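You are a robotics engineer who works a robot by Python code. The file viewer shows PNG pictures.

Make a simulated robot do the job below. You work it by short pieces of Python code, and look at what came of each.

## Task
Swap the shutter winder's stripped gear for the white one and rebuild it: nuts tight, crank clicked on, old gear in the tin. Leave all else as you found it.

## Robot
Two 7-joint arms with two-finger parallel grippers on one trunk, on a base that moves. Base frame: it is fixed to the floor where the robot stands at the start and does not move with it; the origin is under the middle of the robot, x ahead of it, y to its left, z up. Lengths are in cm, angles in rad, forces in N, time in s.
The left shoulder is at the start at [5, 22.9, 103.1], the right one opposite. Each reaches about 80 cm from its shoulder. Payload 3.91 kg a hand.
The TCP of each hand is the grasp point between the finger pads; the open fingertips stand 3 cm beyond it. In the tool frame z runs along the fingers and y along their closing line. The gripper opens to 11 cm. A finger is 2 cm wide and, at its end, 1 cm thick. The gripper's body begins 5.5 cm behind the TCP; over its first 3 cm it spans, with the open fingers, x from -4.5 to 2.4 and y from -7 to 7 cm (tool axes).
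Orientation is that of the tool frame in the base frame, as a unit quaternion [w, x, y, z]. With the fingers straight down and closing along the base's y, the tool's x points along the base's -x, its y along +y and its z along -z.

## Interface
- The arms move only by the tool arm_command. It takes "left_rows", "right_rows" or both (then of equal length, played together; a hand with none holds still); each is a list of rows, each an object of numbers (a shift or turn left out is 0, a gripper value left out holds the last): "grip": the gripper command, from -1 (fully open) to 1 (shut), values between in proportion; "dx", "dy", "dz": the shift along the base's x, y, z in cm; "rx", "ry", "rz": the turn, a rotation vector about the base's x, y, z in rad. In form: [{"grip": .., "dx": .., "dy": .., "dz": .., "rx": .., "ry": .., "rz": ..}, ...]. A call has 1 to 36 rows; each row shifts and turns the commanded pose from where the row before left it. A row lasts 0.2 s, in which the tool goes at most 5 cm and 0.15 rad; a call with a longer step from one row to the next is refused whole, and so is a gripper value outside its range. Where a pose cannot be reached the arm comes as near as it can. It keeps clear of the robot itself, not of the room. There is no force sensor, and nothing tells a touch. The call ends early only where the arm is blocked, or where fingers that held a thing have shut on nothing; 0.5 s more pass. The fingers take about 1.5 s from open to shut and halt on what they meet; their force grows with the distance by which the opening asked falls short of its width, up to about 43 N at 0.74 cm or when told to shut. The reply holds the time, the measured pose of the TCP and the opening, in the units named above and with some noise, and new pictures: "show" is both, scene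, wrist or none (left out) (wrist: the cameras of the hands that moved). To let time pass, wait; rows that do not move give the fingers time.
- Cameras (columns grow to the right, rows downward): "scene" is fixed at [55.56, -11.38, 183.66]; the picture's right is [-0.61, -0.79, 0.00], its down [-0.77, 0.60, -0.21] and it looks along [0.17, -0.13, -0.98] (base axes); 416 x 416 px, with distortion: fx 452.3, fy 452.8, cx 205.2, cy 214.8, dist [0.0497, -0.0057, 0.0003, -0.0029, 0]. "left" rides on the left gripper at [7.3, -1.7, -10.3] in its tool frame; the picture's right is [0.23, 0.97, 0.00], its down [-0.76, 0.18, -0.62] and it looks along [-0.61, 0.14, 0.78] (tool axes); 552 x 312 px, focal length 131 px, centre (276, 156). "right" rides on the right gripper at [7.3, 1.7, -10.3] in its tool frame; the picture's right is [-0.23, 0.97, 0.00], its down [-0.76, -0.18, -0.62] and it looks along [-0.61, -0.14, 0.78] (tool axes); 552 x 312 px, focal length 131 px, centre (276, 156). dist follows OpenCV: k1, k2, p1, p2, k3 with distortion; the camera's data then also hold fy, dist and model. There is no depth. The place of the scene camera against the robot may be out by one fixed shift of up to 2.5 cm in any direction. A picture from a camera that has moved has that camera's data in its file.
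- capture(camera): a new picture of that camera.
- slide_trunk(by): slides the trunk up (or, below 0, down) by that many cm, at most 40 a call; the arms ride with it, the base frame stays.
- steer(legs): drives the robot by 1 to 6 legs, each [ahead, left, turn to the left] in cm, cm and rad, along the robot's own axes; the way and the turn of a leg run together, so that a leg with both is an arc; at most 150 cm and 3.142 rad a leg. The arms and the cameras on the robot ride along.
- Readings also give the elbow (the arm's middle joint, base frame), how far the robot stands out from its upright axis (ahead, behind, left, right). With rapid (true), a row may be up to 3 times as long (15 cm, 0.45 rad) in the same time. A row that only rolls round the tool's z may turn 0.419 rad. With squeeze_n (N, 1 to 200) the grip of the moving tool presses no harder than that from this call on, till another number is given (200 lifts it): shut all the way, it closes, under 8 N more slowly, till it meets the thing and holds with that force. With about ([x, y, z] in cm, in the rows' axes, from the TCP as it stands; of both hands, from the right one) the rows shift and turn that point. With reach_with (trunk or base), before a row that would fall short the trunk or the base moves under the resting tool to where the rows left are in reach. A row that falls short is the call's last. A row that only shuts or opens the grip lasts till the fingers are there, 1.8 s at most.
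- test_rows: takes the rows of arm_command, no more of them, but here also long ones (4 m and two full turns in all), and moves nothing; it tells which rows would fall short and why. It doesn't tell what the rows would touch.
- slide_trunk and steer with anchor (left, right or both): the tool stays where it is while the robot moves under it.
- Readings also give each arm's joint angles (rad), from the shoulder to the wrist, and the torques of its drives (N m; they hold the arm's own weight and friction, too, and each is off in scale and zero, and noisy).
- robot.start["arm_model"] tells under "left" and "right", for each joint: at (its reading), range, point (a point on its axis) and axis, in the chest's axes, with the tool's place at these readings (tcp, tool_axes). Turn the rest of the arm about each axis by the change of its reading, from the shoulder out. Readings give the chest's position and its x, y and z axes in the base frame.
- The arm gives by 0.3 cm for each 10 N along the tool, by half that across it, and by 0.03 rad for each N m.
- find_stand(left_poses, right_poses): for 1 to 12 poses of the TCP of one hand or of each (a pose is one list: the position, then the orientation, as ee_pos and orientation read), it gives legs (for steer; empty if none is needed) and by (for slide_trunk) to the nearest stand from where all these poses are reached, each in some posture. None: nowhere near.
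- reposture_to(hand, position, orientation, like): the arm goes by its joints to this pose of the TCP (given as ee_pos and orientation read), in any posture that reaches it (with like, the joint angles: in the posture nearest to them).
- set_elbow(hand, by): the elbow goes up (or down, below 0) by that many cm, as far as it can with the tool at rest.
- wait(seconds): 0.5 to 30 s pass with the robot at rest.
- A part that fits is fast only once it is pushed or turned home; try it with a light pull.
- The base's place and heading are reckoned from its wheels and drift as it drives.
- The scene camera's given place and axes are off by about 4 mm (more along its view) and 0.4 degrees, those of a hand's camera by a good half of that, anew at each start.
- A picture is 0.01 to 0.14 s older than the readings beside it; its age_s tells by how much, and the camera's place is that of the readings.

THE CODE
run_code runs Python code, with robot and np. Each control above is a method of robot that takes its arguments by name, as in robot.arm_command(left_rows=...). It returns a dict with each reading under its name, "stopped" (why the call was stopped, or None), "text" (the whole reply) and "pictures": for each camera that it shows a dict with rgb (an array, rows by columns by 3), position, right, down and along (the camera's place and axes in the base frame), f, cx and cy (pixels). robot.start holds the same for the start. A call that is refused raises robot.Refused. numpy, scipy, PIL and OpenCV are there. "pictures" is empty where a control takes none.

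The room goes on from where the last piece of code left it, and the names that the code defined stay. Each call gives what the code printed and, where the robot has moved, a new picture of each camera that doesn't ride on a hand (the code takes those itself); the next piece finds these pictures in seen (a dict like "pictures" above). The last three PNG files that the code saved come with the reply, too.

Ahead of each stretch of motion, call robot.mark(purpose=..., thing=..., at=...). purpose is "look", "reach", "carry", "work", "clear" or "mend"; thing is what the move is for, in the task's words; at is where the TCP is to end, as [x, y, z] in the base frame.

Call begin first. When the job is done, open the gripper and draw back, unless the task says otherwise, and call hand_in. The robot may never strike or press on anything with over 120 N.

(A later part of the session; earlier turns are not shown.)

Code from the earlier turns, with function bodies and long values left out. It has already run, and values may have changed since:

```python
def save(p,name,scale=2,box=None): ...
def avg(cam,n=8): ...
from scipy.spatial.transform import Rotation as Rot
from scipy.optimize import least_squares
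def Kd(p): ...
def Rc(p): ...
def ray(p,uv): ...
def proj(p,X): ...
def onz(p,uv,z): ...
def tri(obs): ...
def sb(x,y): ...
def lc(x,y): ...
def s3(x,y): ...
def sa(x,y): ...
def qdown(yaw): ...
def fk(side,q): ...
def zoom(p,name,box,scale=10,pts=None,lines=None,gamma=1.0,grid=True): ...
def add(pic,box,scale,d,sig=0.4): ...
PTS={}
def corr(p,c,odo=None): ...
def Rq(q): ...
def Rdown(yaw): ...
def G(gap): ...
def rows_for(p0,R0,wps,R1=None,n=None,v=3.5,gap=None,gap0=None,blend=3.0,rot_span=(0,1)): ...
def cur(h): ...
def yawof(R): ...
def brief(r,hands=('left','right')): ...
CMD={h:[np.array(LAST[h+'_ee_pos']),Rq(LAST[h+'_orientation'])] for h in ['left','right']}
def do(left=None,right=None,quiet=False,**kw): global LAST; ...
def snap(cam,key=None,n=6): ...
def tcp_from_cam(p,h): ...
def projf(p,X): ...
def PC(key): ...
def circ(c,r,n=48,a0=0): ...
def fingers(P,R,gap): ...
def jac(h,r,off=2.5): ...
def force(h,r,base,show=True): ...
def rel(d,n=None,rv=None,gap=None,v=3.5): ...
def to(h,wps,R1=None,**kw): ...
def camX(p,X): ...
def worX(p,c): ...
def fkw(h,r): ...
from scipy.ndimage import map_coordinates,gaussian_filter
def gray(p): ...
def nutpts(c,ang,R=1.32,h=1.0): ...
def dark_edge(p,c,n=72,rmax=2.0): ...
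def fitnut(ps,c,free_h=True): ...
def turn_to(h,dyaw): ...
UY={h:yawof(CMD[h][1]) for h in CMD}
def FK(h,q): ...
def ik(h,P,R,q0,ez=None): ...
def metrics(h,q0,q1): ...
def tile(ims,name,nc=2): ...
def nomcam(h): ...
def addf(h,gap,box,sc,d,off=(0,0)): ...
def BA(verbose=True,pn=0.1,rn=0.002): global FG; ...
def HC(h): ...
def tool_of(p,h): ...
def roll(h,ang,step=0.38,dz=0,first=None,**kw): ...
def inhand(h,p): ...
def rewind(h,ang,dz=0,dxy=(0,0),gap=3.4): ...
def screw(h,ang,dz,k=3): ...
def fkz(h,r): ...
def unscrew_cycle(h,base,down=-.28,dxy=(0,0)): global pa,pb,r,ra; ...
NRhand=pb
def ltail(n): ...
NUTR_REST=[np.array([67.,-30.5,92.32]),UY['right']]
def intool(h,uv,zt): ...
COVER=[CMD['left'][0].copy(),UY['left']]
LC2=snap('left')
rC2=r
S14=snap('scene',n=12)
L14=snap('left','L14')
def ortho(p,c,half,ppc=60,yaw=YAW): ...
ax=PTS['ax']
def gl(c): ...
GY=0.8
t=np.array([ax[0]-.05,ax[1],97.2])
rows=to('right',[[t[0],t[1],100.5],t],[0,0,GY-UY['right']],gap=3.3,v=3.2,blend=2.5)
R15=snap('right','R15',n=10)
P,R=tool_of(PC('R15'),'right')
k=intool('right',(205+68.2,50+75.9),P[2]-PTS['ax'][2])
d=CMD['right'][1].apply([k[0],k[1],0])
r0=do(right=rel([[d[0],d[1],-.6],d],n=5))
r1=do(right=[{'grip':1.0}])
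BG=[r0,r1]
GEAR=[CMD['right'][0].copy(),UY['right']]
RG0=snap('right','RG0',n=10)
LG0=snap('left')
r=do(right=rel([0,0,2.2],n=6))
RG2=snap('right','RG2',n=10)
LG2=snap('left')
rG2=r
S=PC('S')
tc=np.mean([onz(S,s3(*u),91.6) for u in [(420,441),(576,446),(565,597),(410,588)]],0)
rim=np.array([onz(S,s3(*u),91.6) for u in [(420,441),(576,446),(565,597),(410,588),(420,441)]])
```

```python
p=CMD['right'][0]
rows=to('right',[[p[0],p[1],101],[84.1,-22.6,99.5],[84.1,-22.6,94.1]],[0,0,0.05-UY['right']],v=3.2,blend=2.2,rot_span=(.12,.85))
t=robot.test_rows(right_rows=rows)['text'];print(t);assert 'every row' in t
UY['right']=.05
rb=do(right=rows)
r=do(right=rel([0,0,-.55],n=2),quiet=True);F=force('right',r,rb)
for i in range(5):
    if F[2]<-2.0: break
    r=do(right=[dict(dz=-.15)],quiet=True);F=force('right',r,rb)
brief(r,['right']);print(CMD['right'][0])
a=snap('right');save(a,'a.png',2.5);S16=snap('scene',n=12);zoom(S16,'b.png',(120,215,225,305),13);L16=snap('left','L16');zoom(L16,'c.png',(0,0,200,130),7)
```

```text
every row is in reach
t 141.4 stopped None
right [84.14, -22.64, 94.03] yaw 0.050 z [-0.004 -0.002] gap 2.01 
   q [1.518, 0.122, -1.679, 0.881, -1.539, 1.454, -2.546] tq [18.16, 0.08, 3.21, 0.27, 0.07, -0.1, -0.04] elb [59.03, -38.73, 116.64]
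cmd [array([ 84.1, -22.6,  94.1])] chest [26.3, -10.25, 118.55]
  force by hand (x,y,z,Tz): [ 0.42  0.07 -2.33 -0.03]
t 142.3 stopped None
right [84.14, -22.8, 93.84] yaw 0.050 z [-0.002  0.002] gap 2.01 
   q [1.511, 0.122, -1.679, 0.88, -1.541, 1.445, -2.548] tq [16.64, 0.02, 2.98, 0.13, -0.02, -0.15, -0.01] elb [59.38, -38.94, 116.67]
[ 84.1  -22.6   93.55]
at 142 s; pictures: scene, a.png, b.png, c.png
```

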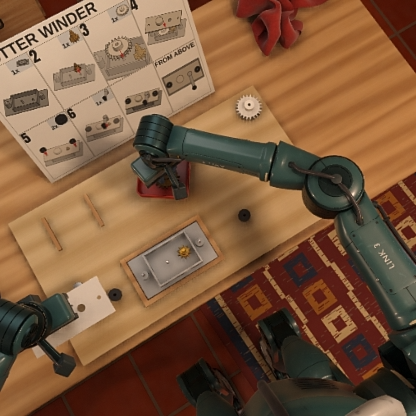

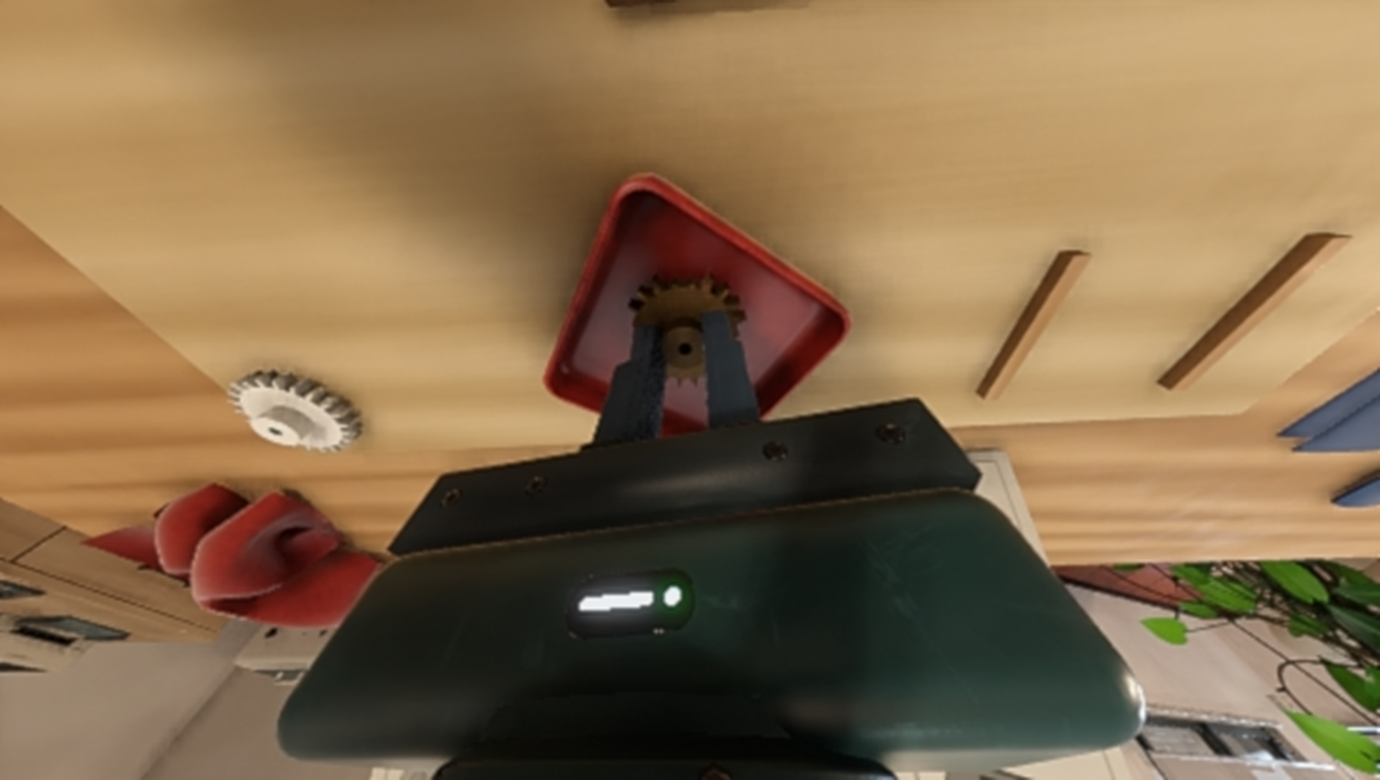

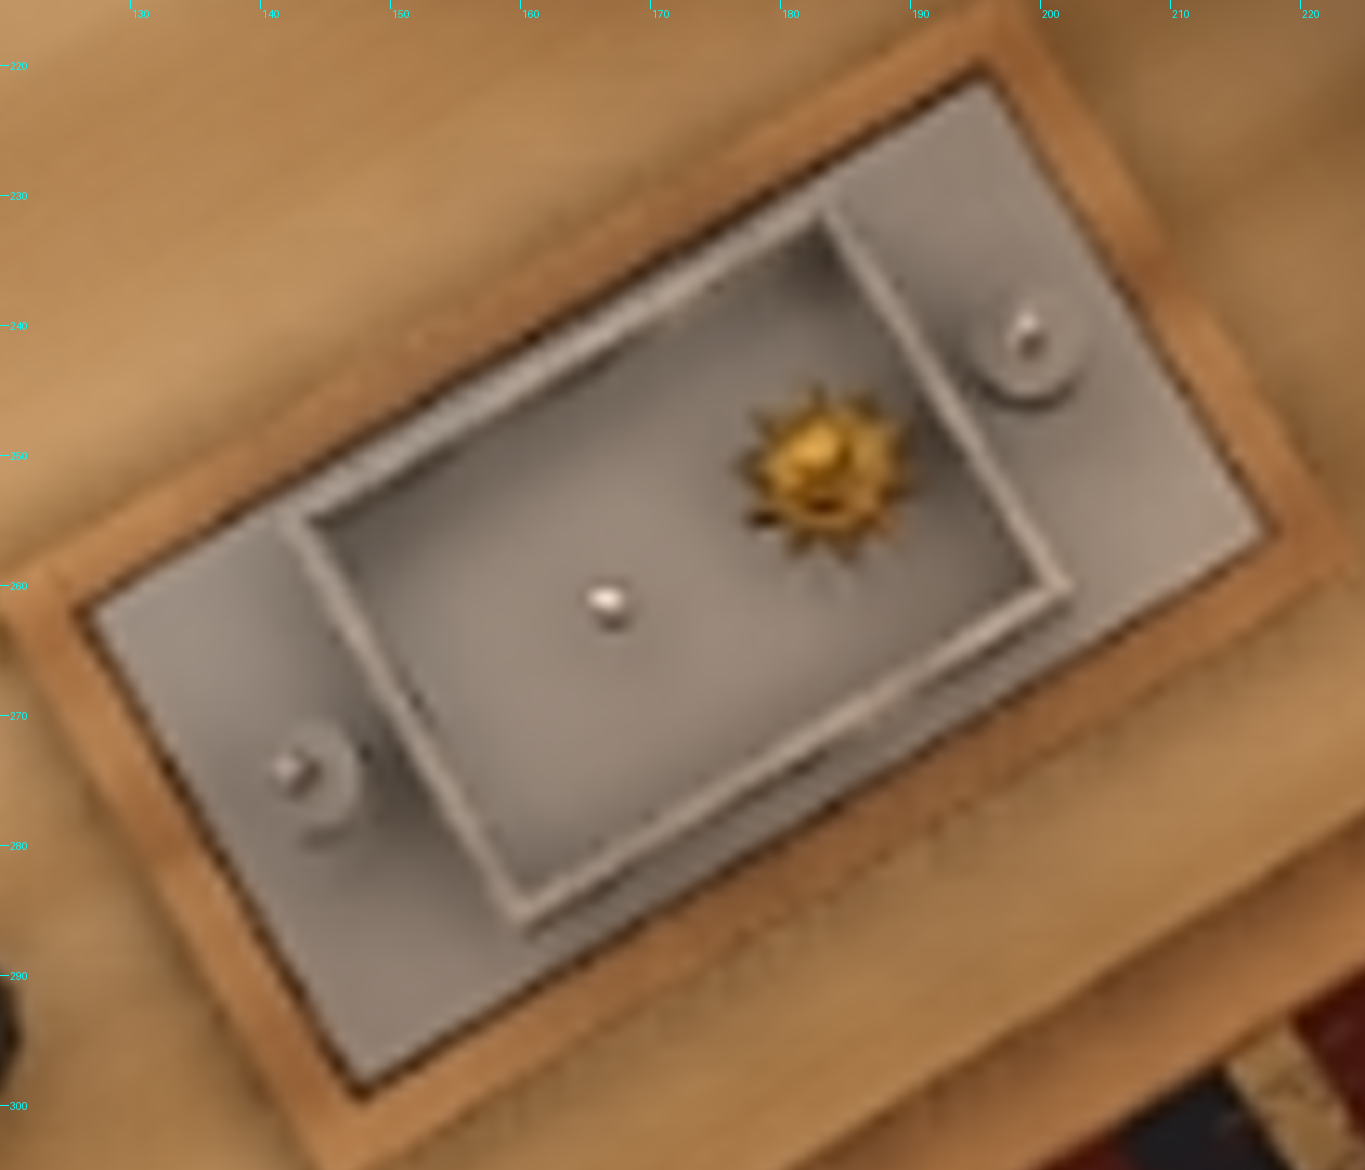

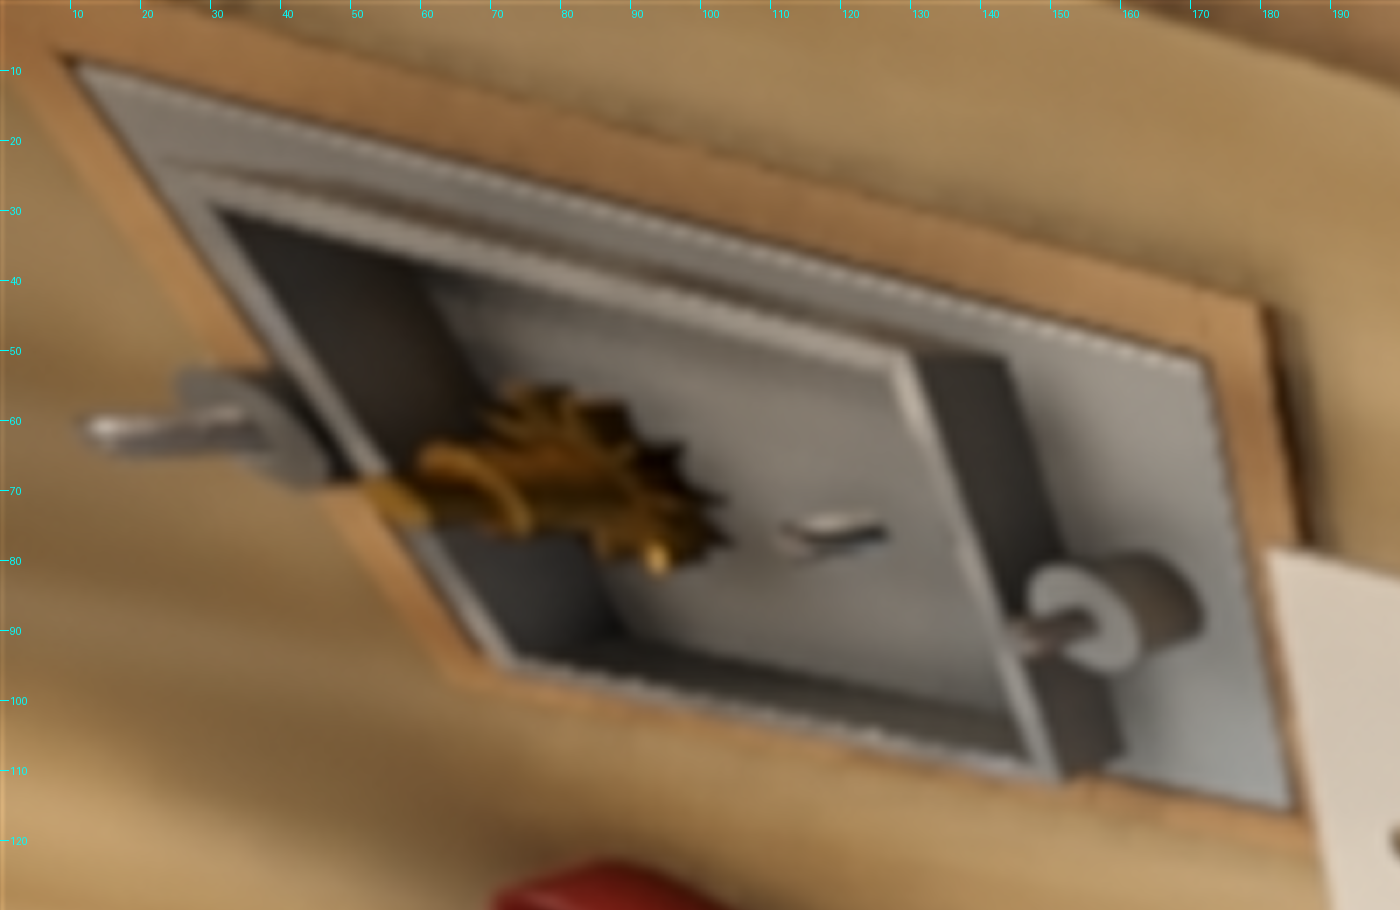

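```python
def polar(p,c,rs,n=720):
    t=np.arange(n)*2*np.pi/n;out=[]
    for r_ in rs:
        uv=projf(p,np.array(c)+np.c_[r_*np.cos(t),r_*np.sin(t),0*t])
        out.append([map_coordinates(np.asarray(p['rgb'],float)[...,k],[uv[:,1],uv[:,0]],order=3) for k in range(3)])
    return t,np.array(out).transpose(0,2,1)
def phase(t,v,N,m=None):
    if m is not None: t,v=t[m],v[m]
    z=np.sum((v-v.mean())*np.exp(1j*N*t))/len(t);return (np.angle(z)/N)%(2*np.pi/N),abs(z)
g=PTS['gear'].copy()
t,v=polar(PC('S'),g-[0,0,1],[2.6,2.7,2.8]);v=v.mean(0)[:,2]
print([(N,np.round(phase(t,v,N),3).tolist()) for N in range(20,26)]);phW=phase(t,v,22)[0]
cO=intool('right',(195+706/9,55+756/9),2.17);print(cO)
tips=[(600,507),(803,487),(546,543),(508,598),(851,531),(897,582),(921,640),(697,890),(744,890)]
T=np.array([intool('right',(195+x/9,55+y/9),3.17)-cO for x,y in tips]);an=np.arctan2(T[:,1],T[:,0]);print(np.linalg.norm(T[:,:2],axis=1),an%(2*np.pi/22))
phO=(np.angle(np.exp(22j*an).sum())/22)%(2*np.pi/22);print('old in hand',phO)
# world angle = yaw+pi-a_tool
TP=2*np.pi/22
yW=(phW+phO-np.pi)%TP;yW=yW+TP*np.round((-.3-yW)/TP);print(yW)
robot.mark(purpose='reach',thing='white gear',at=[float(g[0]),float(g[1]),93.4])
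p=CMD['right'][0]
rows=[dict(dz=0.,grip=G(3.6)),dict(dz=0.)]+to('right',[[p[0],p[1],98.5],[g[0]-.05,g[1],98.5],[g[0]-.05,g[1],95.6]],[0,0,yW-UY['right']],v=3.2,blend=2.2,rot_span=(.12,.9))
tt=robot.test_rows(right_rows=rows+[dict(dz=-2.2)])['text'];print(tt);assert 'every row' in tt
UY['right']=yW
r=do(right=rows)
R17=snap('right','R17',n=10);zoom(R17,'a.png',(225,85,325,175),12,lines=gl(g))
```

```text
[(20, [0.101, 1.47]), (21, [0.166, 0.937]), (22, [0.045, 17.401]), (23, [0.13, 6.871]), (24, [0.23, 2.282]), (25, [0.0, 1.491])]
[-0.089  0.015  2.17 ]
[3.018 3.204 3.    2.925 3.019 2.969 2.903 2.889 2.926] [0.098 0.021 0.118 0.109 0.266 0.271 0.274 0.006 0.055]
old in hand 0.03276535357144305
-0.208106848147236
every row is in reach
t 145.8 stopped None
right [85.61, -46.8, 95.59] yaw -0.212 z [-0.004  0.004] gap 3.6 
   q [1.527, 0.45, -1.644, 0.686, -1.522, 1.485, -2.81] tq [18.86, -0.38, 2.73, 0.32, -0.04, -0.14, 0.01] elb [55.63, -48.61, 116.96]
cmd [array([ 85.667, -46.743,  95.6  ])] chest [26.3, -10.25, 118.55]
at 146 s; pictures: scene, a.png
```

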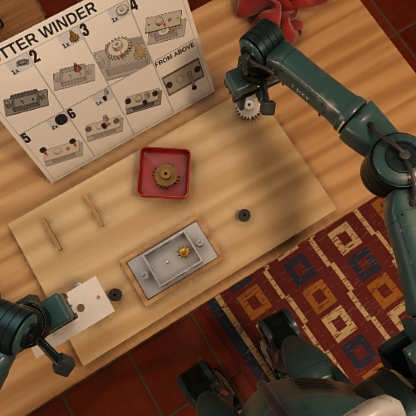

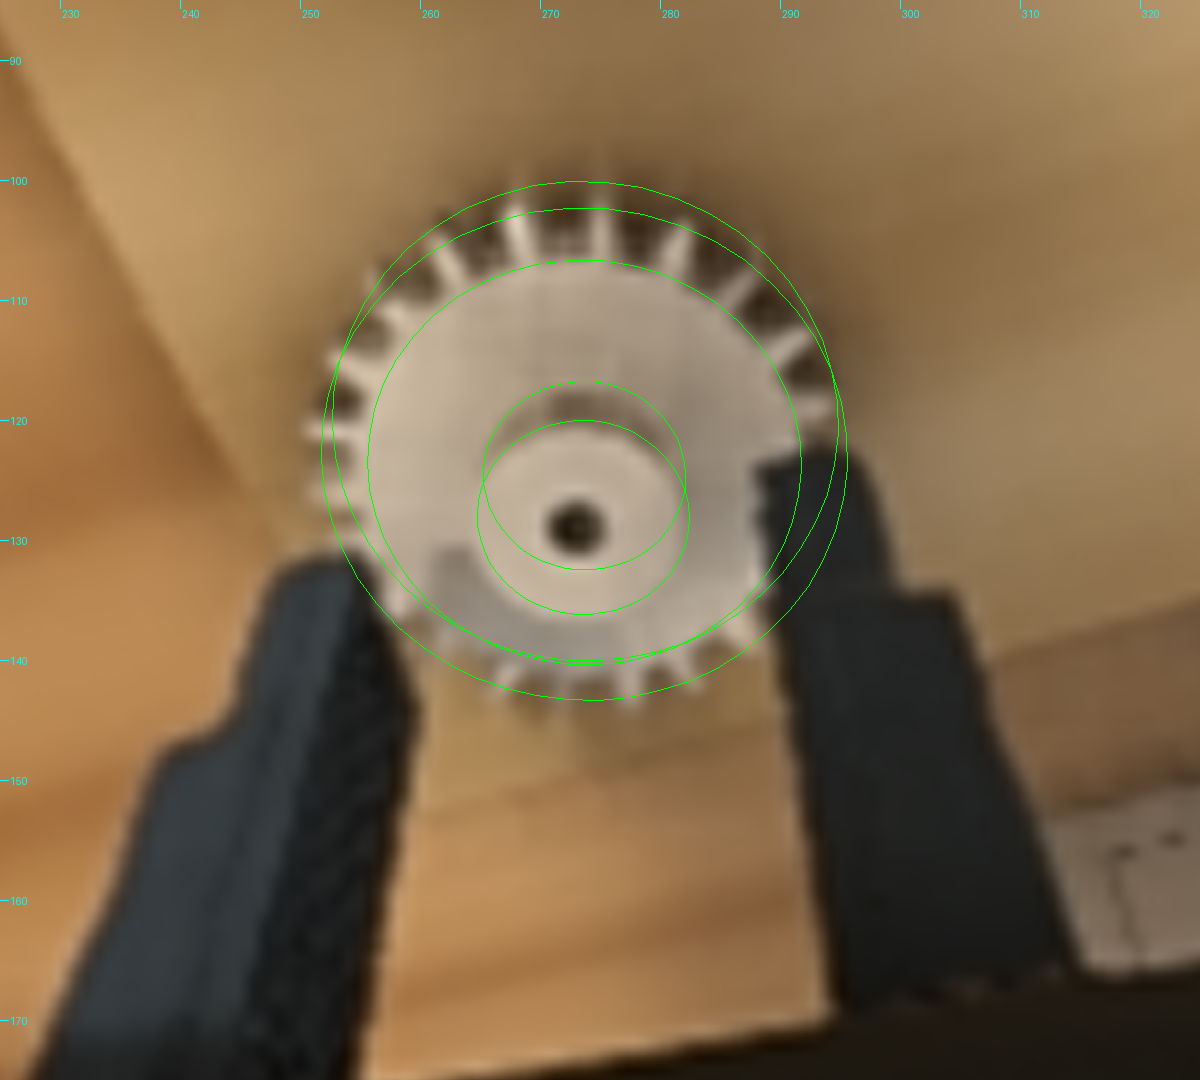

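```python
k=intool('right',(225+576/12,85+528/12),4.35);print(k)
d=CMD['right'][1].apply([k[0]+.05,k[1],0]);d[2]=-2.17;print(d)
r0=do(right=rel([[d[0],d[1],-.6],d],n=4));force('right',r0,r)
r1=do(right=[{'grip':1.0}]);force('right',r1,r0)
RW0=snap('right',n=10)
tile([zoom(RG2,None,(240,100,305,165),10),zoom(RW0,None,(240,100,305,165),10)],'a.png')
def blob(p,uv,r=4.5,dark=True):
    g=gray(p);uv=np.array(uv,float)
    for it in range(6):
        yy,xx=np.mgrid[-r:r+.01:.25,-r:r+.01:.25];m=xx**2+yy**2<=r*r
        v=map_coordinates(g,[uv[1]+yy,uv[0]+xx],order=3);ring=np.median(v[m&(xx**2+yy**2>(r-.8)**2)])
        w=(ring-v) if dark else (v-ring);w=np.clip(w-.35*w[m].max(),0,None)*m
        uv=uv+[(w*xx).sum()/w.sum(),(w*yy).sum()/w.sum()]
    return uv
uO=blob(RG2,(273.4,139));uW=blob(RW0,(273.4,139));print(uO,uW,intool('right',uO,2.17),intool('right',uW,2.17))
H=inhand('right',R17);t,v=polar(H,k+[0,0,1],[2.6,2.7]);v=v.mean(0)[:,2]
print([(N,np.round(phase(t,v,N,np.cos(t)>0),3).tolist()) for N in range(20,26)])
```

```text
[ 0.049 -0.045  4.35 ]
[-0.106 -0.023 -2.17 ]
t 147.0 stopped None
right [85.62, -46.77, 93.58] yaw -0.212 z [-0.002  0.002] gap 3.6 
   q [1.491, 0.447, -1.646, 0.681, -1.527, 1.447, -2.812] tq [18.48, 0.81, 2.63, -0.03, 0.03, -0.05, 0.03] elb [56.0, -48.57, 115.83]
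cmd [array([ 85.561, -46.766,  93.43 ])] chest [26.3, -10.25, 118.55]
  force by hand (x,y,z,Tz): [-0.58 -0.5  -0.19 -0.09]
t 147.8 stopped None
right [85.61, -46.79, 93.57] yaw -0.212 z [-0.002  0.002] gap 2.0 
   q [1.491, 0.447, -1.646, 0.681, -1.527, 1.447, -2.812] tq [18.47, -0.23, 2.76, -0.12, 0.07, 0.02, -0.01] elb [55.96, -48.58, 116.09]
cmd [array([ 85.561, -46.766,  93.43 ])] chest [26.3, -10.25, 118.55]
  force by hand (x,y,z,Tz): [-0.17  0.51  0.16  0.05]
[273.388 139.109] [272.865 139.141] [-0.102  0.006  2.17 ] [-0.092 -0.052  2.17 ]
[(20, [0.053, 1.116]), (21, [0.034, 13.608]), (22, [0.035, 21.715]), (23, [0.035, 16.035]), (24, [0.033, 2.418]), (25, [0.164, 5.403])]
at 148 s; pictures: scene, a.png
```

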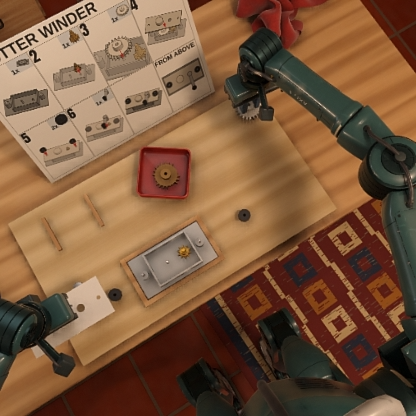

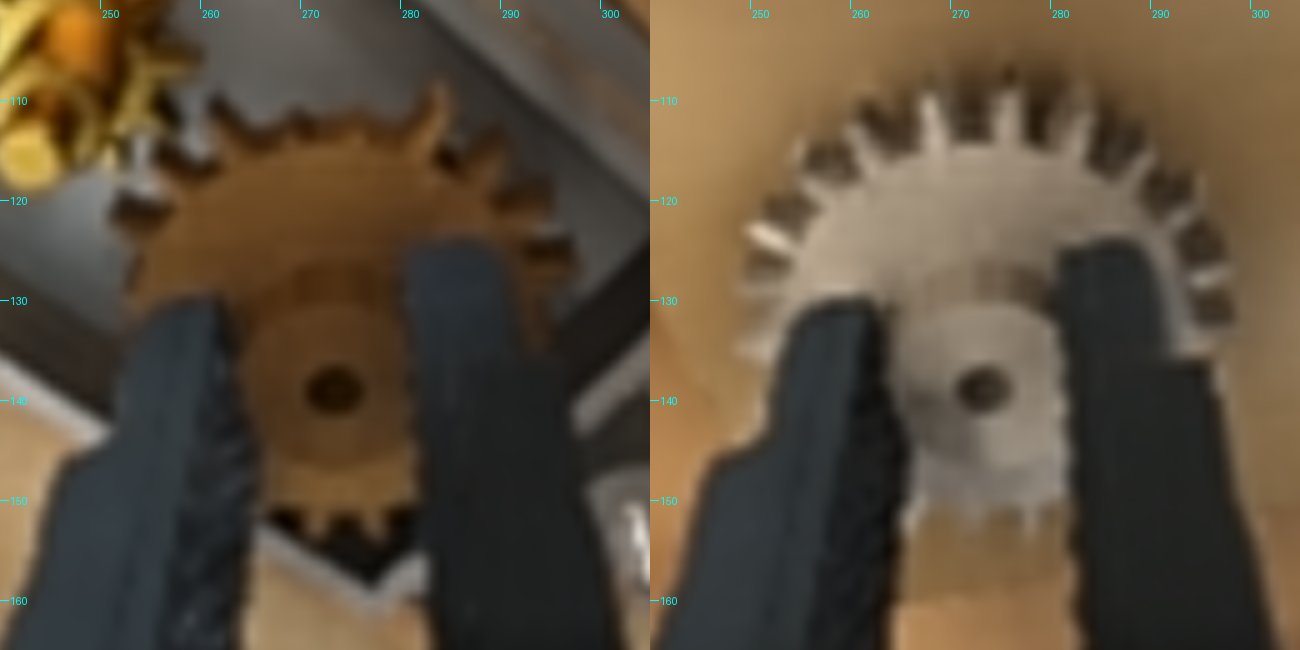

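```python
robot.mark(purpose='carry',thing='white gear',at=[float(x) for x in GEAR[0]])
p=CMD['right'][0];t=GEAR[0]
rows=to('right',[[p[0],p[1],100],[t[0],t[1],101.8],t+[0,0,4.6]],[0,0,GEAR[1]-UY['right']],v=3.6,blend=2.4,rot_span=(.15,.9))+rel([0,0,-2.4],n=4)
tt=robot.test_rows(right_rows=rows)['text'];print(tt,len(rows));assert 'every row' in tt
UY['right']=GEAR[1]
r=do(right=rows);force('right',r,rG2);rW2=r
RW2=snap('right',n=10)
def track(p,q,uv,hw=6):
    A=gray(p);B=gray(q);yy,xx=np.mgrid[-hw:hw+.01:.5,-hw:hw+.01:.5]
    a=map_coordinates(A,[uv[1]+yy,uv[0]+xx],order=3)
    from scipy.ndimage import spline_filter
    Bs=spline_filter(B)
    def res(x):
        b=map_coordinates(Bs,[uv[1]+yy+x[1],uv[0]+xx+x[0]],order=3,prefilter=False);return (x[2]*(b-b.mean())+x[3]*xx+x[4]*yy-(a-a.mean())).ravel()
    s=least_squares(res,[0.01,0.01,1,0,0]);return s.x[:2],np.sqrt(np.mean(s.fun**2))/a.std()
def regist(h,p,q,feats,verbose=True):
    "shift of the hand in q against p (tool frame: x,y,z,turn), from features (uv, z in tool frame)"
    H=HC(h);X=np.array([intool(h,uv,z) for uv,z in feats]);T=[track(p,q,uv) for uv,z in feats]
    if verbose: print([(np.round(a,2).tolist(),round(b,2)) for a,b in T])
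    U=np.array([uv for uv,z in feats])+np.array([a for a,b in T]);c=np.array([0,0,3.5])
    def res(x):
        R=Rot.from_rotvec([x[4],x[5],x[3]]);return np.r_[((projf(H,R.inv().apply(X-c-x[:3])+c)-U)/.15).ravel(),x[4:]/.003]
    s=least_squares(res,np.zeros(6),loss='soft_l1');print('hand shift (tool)',s.x,'rms',np.sqrt(np.mean(s.fun**2))*.15);return s.x
GF=[((195+x/9,55+y/9),z) for x,y,z in [(468,140,4.4),(203,603,4.4),(1240,678,6.6),(1047,640,4.4),(742,935,4.4),(103,326,2.5),(2,432,6.6)]]
x=regist('right',RG2,RW2,GF)
tile([zoom(RG2,None,(225,85,305,165),9),zoom(RW2,None,(225,85,305,165),9)],'a.png')
print(blob(RW2,(273.4,139)))
```

```text
every row is in reach 22
t 152.5 stopped None
right [68.87, -11.67, 96.33] yaw 0.797 z [-0.002 -0.001] gap 1.98 
   q [1.583, 0.155, -1.684, 1.573, -1.555, 1.459, -2.639] tq [14.54, -0.25, 4.23, 0.25, -0.05, -0.13, 0.03] elb [58.85, -40.09, 118.86]
cmd [array([ 68.872, -11.747,  96.353])] chest [26.3, -10.25, 118.52]
  force by hand (x,y,z,Tz): [ 0.66  0.95 -1.51 -0.02]
[([-0.34, -0.44], np.float64(0.09)), ([-0.15, -0.23], np.float64(0.07)), ([-0.15, -0.4], np.float64(0.16)), ([-0.19, -0.41], np.float64(0.11)), ([0.15, 0.19], np.float64(0.28)), ([-0.18, -0.46], np.float64(0.26)), ([-0.17, -0.17], np.float64(0.12))]
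hand shift (tool) [-0.039  0.007 -0.021  0.002 -0.001  0.002] rms 0.12752735984183505
[273.358 138.909]
at 153 s; pictures: scene, a.png
```

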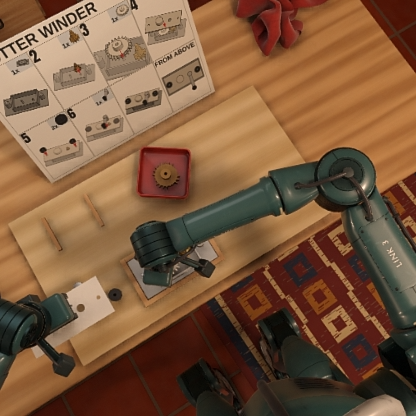

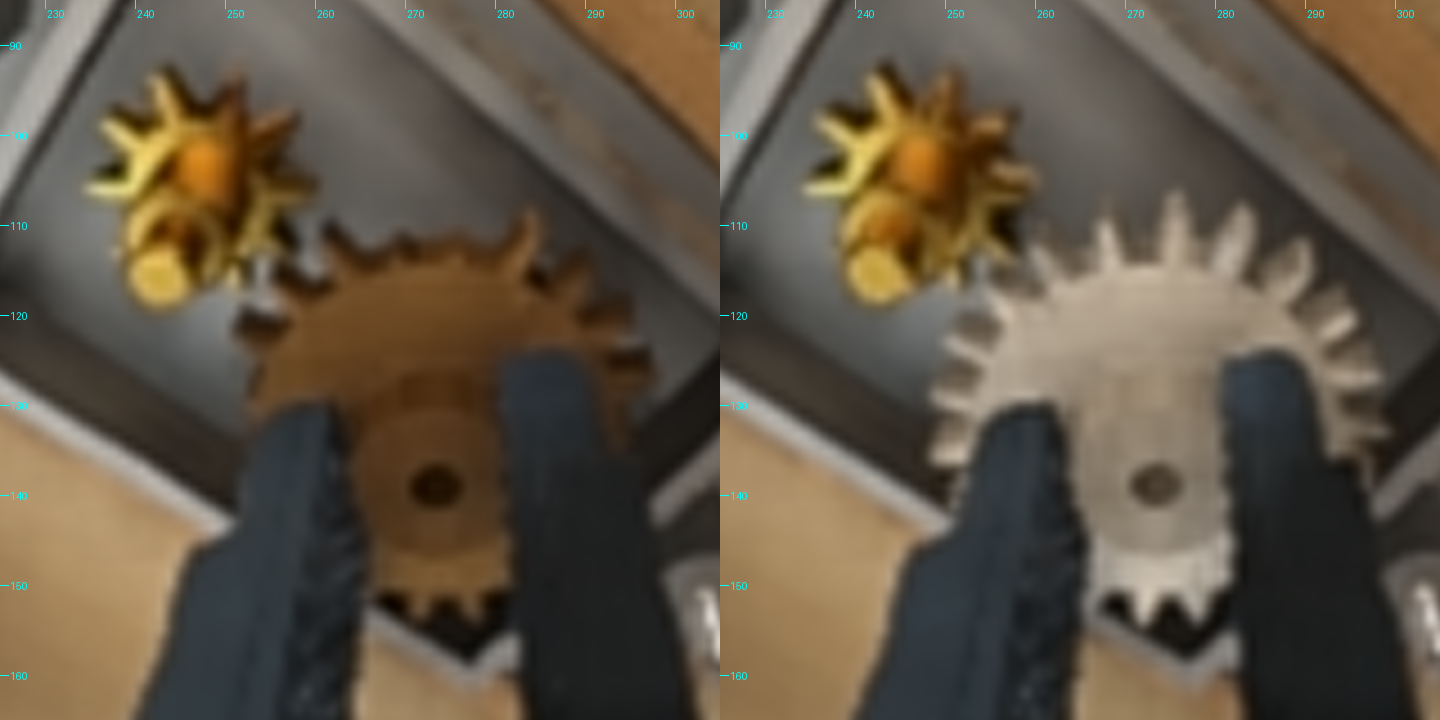

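```python
robot.mark(purpose='work',thing='white gear',at=[float(x) for x in GEAR[0]])
c=CMD['right'][1].apply([.02,0,0])
for d in [c+[0,0,-.75],[0,0,-.75],[0,0,-.68]]:
    r=do(right=rel(d,n=3));F=force('right',r,BG+[rW2])
    if F[2]<-4.5: break
RW3=snap('right',n=10)
GF0=[((195+x/9,55+y/9),z) for x,y,z in [(425,172,2.2),(137,683,2.2),(1287,747,4.4),(1088,728,2.2),(738,1032,2.2)]]
if CMD['right'][0][2]<94.3: regist('right',RG0,RW3,GF0)
tile([zoom(RG0,None,(225,85,305,165),9),zoom(RW3,None,(225,85,305,165),9)],'a.png')
```

```text
t 153.5 stopped None
right [68.78, -11.8, 95.59] yaw 0.797 z [-0.002 -0.001] gap 1.98 
   q [1.571, 0.157, -1.695, 1.571, -1.569, 1.447, -2.639] tq [15.13, -0.88, 4.65, -0.34, 0.14, 0.09, -0.07] elb [59.27, -39.79, 118.26]
cmd [array([ 68.858, -11.761,  95.603])] chest [26.31, -10.25, 118.52]
  force by hand (x,y,z,Tz): [-0.29 -0.51  1.32  0.02]
t 154.4 stopped None
right [68.81, -11.89, 94.78] yaw 0.797 z [-0.002 -0.001] gap 1.98 
   q [1.557, 0.154, -1.703, 1.567, -1.581, 1.436, -2.639] tq [14.71, -0.94, 4.41, 0.33, 0.0, -0.11, 0.03] elb [59.2, -39.75, 117.96]
cmd [array([ 68.858, -11.761,  94.853])] chest [26.3, -10.25, 118.52]
  force by hand (x,y,z,Tz): [-0.04  0.31 -0.07  0.  ]
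t 155.3 stopped None
right [68.92, -11.73, 94.21] yaw 0.797 z [-0.002 -0.001] gap 1.98 
   q [1.548, 0.152, -1.71, 1.564, -1.59, 1.428, -2.639] tq [14.33, 0.41, 4.15, 0.51, 0.01, -0.07, -0.02] elb [59.05, -39.88, 117.65]
cmd [array([ 68.858, -11.761,  94.173])] chest [26.29, -10.25, 118.52]
  force by hand (x,y,z,Tz): [-0.07 -0.37 -0.6   0.01]
[([0.08, -0.33], np.float64(0.1)), ([0.18, -0.28], np.float64(0.07)), ([0.14, -0.52], np.float64(0.27)), ([-0.16, -0.53], np.float64(0.24)), ([0.08, -0.15], np.float64(0.11))]
hand shift (tool) [-0.02  -0.012 -0.047  0.002 -0.     0.001] rms 0.09122878439604792
at 155 s; pictures: scene, a.png
```

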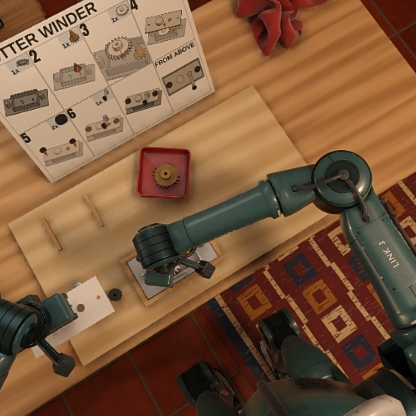

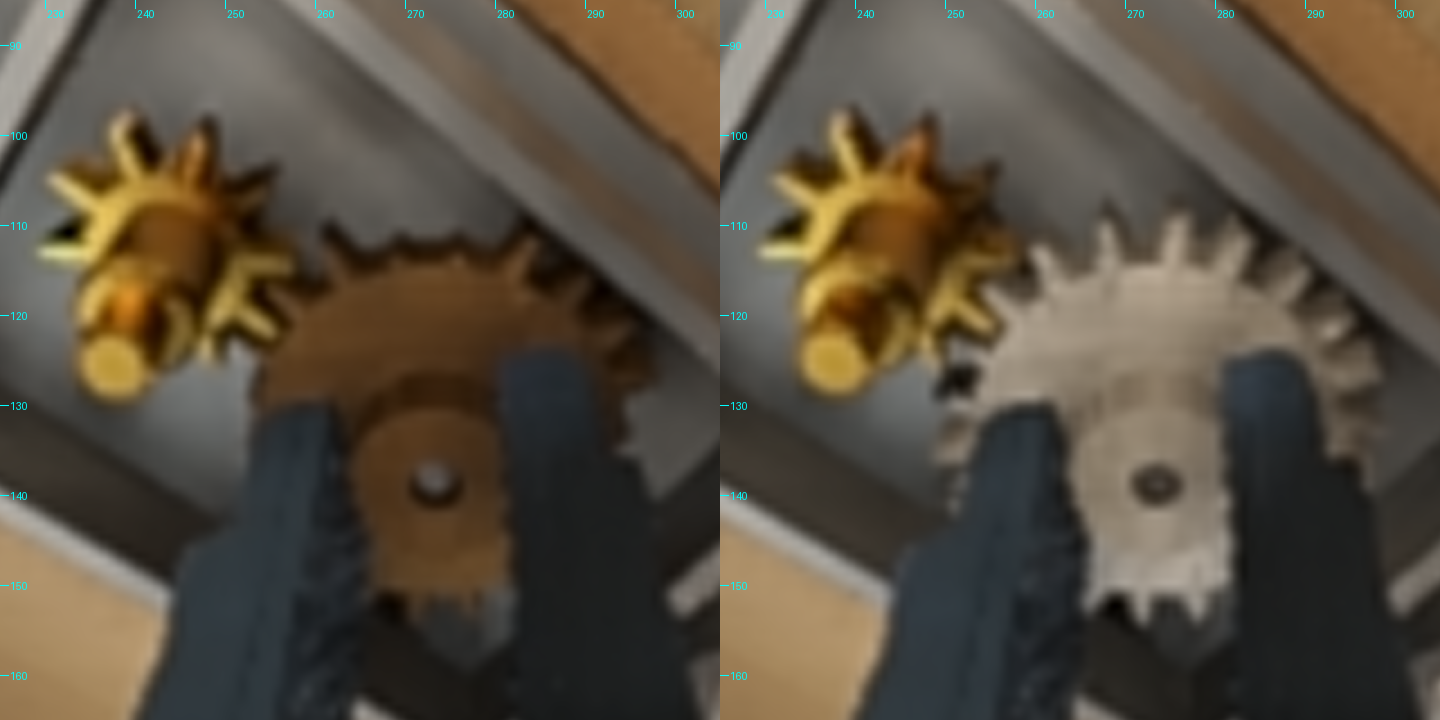

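```python
r=do(right=[dict(dz=-.22)]);F=force('right',r,BG+[rW2])
robot.mark(purpose='clear',thing='white gear',at=[67,-30.5,94.6])
p=CMD['right'][0]+[0,0,.2];t=NUTR_REST[0]
rr=[dict(dz=.2,grip=G(3.4)),dict(dz=0.)]+rows_for(p,None,[[p[0],p[1],100.5],[t[0],t[1],99.8],[t[0],t[1],94.6]],[0,0,NUTR_REST[1]-UY['right']],v=3.2,blend=2.2)
tt=robot.test_rows(right_rows=rr)['text'];print(tt,len(rr));assert 'every row' in tt
UY['right']=NUTR_REST[1]
r=do(right=rr)
S18=snap('scene',n=12);L18=snap('left');R18=snap('right')
tile([zoom(S14,None,(135,220,215,295),8),zoom(S18,None,(135,220,215,295),8),zoom(L14,None,(60,35,150,115),7),zoom(L18,None,(60,35,150,115),7)],'a.png')
zoom(R18,'b.png',(225,85,325,175),10)
```

```text
t 155.8 stopped None
right [68.92, -11.73, 94.21] yaw 0.797 z [-0.002 -0.001] gap 1.98 
   q [1.548, 0.152, -1.71, 1.562, -1.59, 1.428, -2.641] tq [11.65, -0.68, 3.14, 0.28, -0.16, -0.51, -0.05] elb [59.05, -39.88, 117.65]
cmd [array([ 68.858, -11.761,  93.953])] chest [26.26, -10.25, 118.53]
  force by hand (x,y,z,Tz): [ 1.08  1.85 -6.62  0.06]
every row is in reach 15
t 159.2 stopped None
right [67.13, -30.57, 94.6] yaw 0.806 z [-0.001  0.002] gap 3.38 
   q [1.555, 0.731, -1.71, 1.897, -1.628, 1.431, -2.892] tq [13.13, 0.43, 4.11, 0.73, -0.02, -0.09, 0.0] elb [50.82, -55.58, 117.96]
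cmd [array([ 67. , -30.5,  94.6])] chest [26.3, -10.25, 118.53]
at 159 s; pictures: scene, a.png, b.png
```

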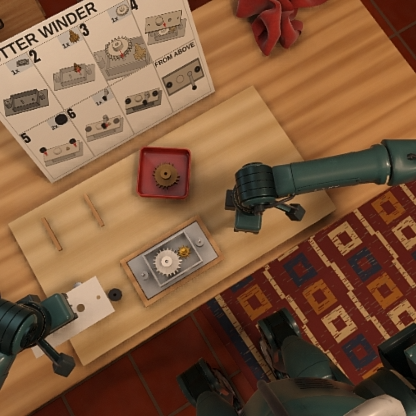

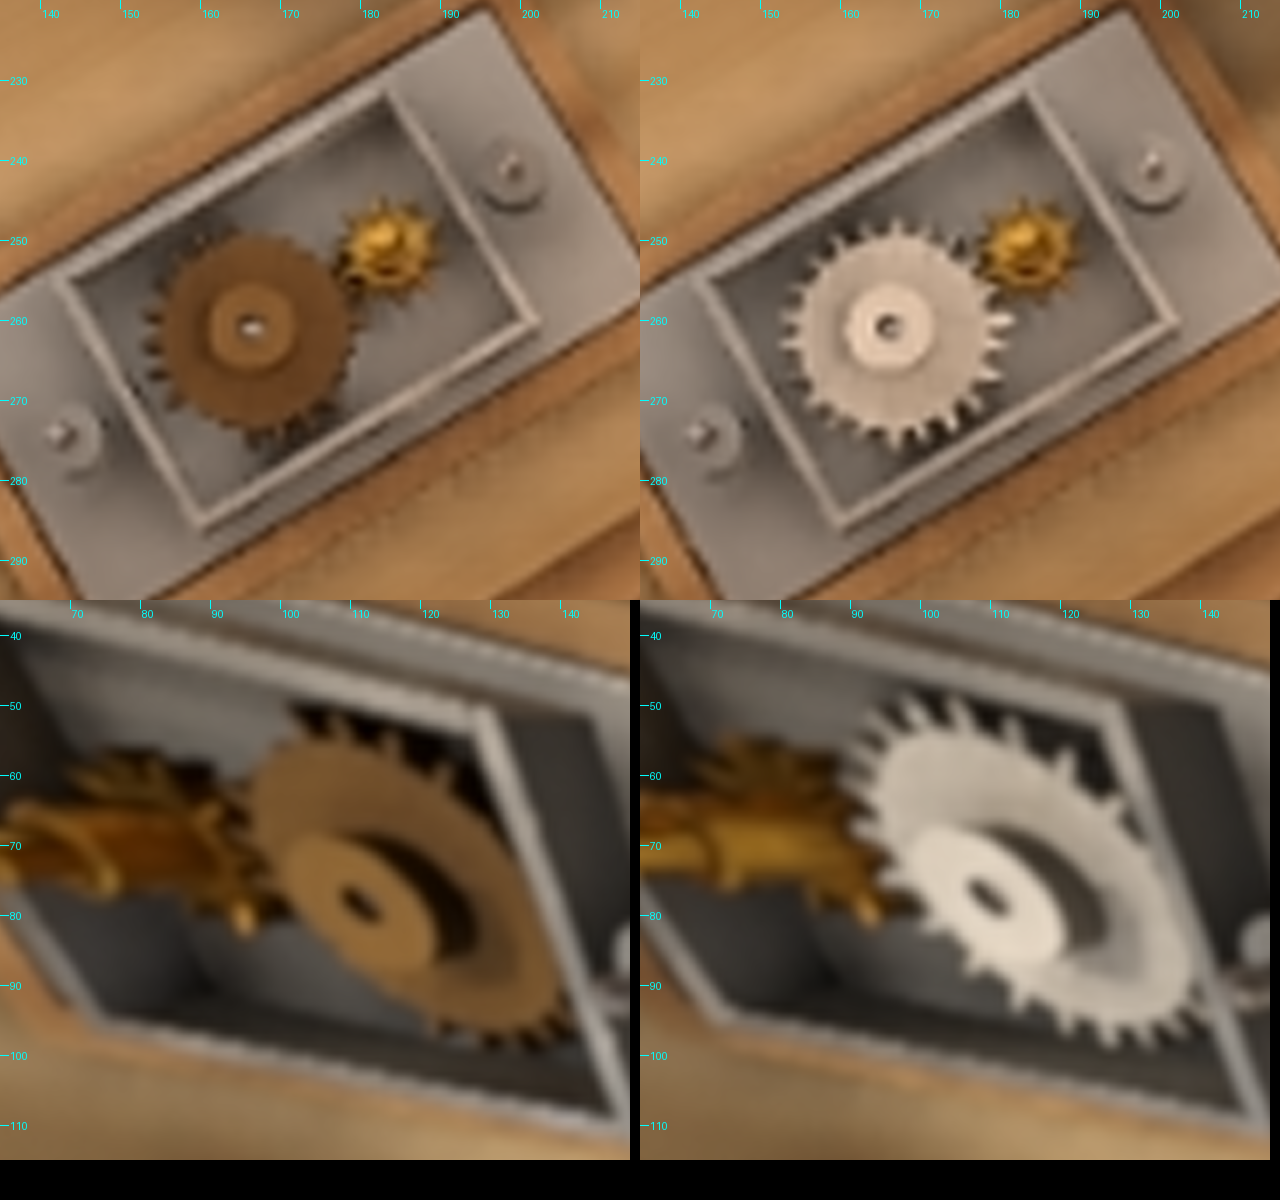

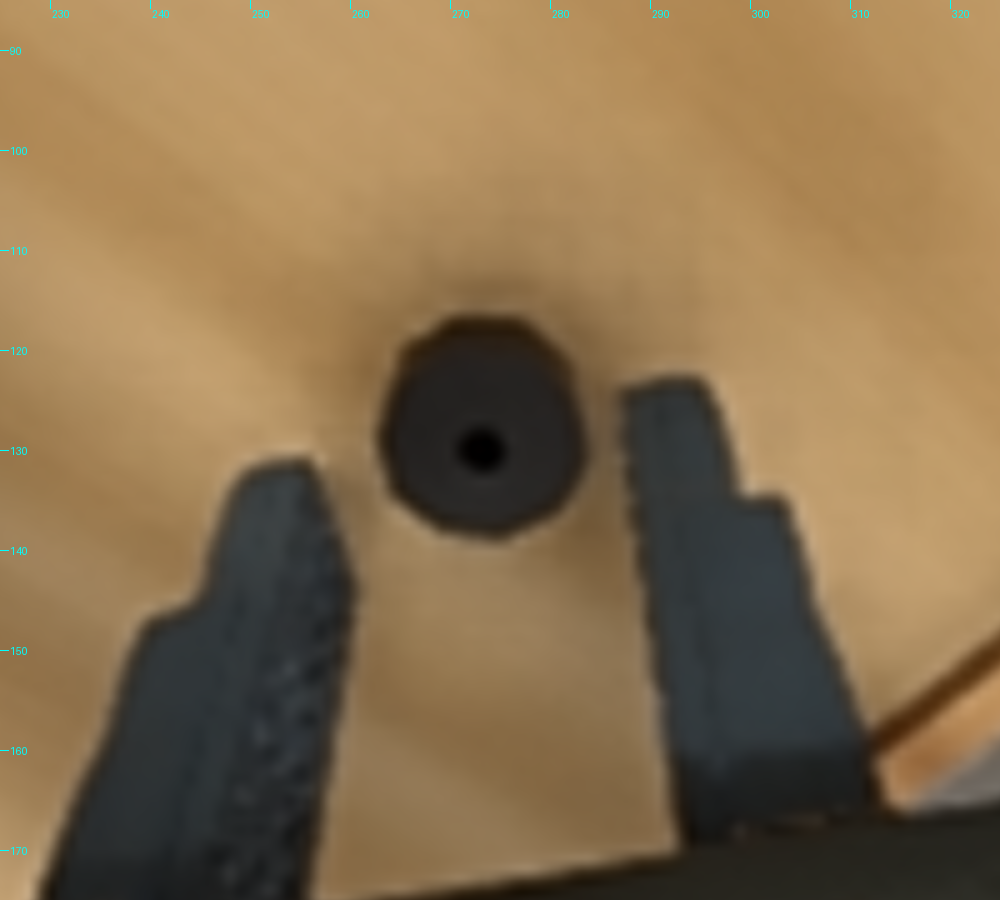

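```python
robot.mark(purpose='carry',thing='cover',at=[float(x) for x in COVER[0]])
uN=blob(NRhand,(273,139.6));u=blob(R18,(273.2,130));k=intool('right',u,2.0+2.25);print(uN,intool('right',uN,2.0),k)
d=CMD['right'][1].apply([k[0]+.03,k[1],0]);d[2]=-2.25
t=COVER[0]
lr=to('left',[[t[0],t[1],100.3],t+[0,0,2.2]],v=3.0,blend=1.5)
r=do(lr,rel([[d[0],d[1],-.6],d],n=6));force('left',r,rC2);rC3=r
LC3=snap('left',n=10)
zoom(LC2,'a.png',(165,40,385,185),6);zoom(LC3,'b.png',(165,40,385,185),6)
for uv in [(181,78.5),(342,117.5),(193,146.5)]: print('cover in hand',track(LC2,LC3,uv,4))
```

```text
[273.032 140.039] [-0.109 -0.034  2.   ] [-0.041 -0.039  4.25 ]
t 161.7 stopped None
left [68.95, -11.27, 98.04] yaw -0.118 z [0.004 0.002] gap 2.99 
   q [1.478, 0.389, -1.508, 1.756, 1.491, -1.613, 1.363] tq [19.68, 0.76, 6.64, 0.97, -0.2, 0.1, -0.11] elb [64.42, 18.53, 115.9]
right [67.18, -30.62, 92.35] yaw 0.806 z [-0.003  0.003] gap 3.38 
   q [1.529, 0.721, -1.749, 1.88, -1.663, 1.382, -2.892] tq [13.21, 0.62, 4.34, 0.74, 0.05, -0.02, -0.01] elb [50.76, -55.09, 117.37]
cmd [array([ 68.91 , -11.166,  98.   ]), array([ 67.036, -30.519,  92.35 ])] chest [26.3, -10.26, 118.51]
  force by hand (x,y,z,Tz): [ 0.35 -0.46 -1.04  0.02]
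cover in hand (array([-0.104,  0.001]), np.float64(0.08583996048763541))
cover in hand (array([-0.24 ,  0.252]), np.float64(0.05861047820529531))
cover in hand (array([-0.236,  0.007]), np.float64(0.041979469608314245))
at 162 s; pictures: scene, a.png, b.png
```

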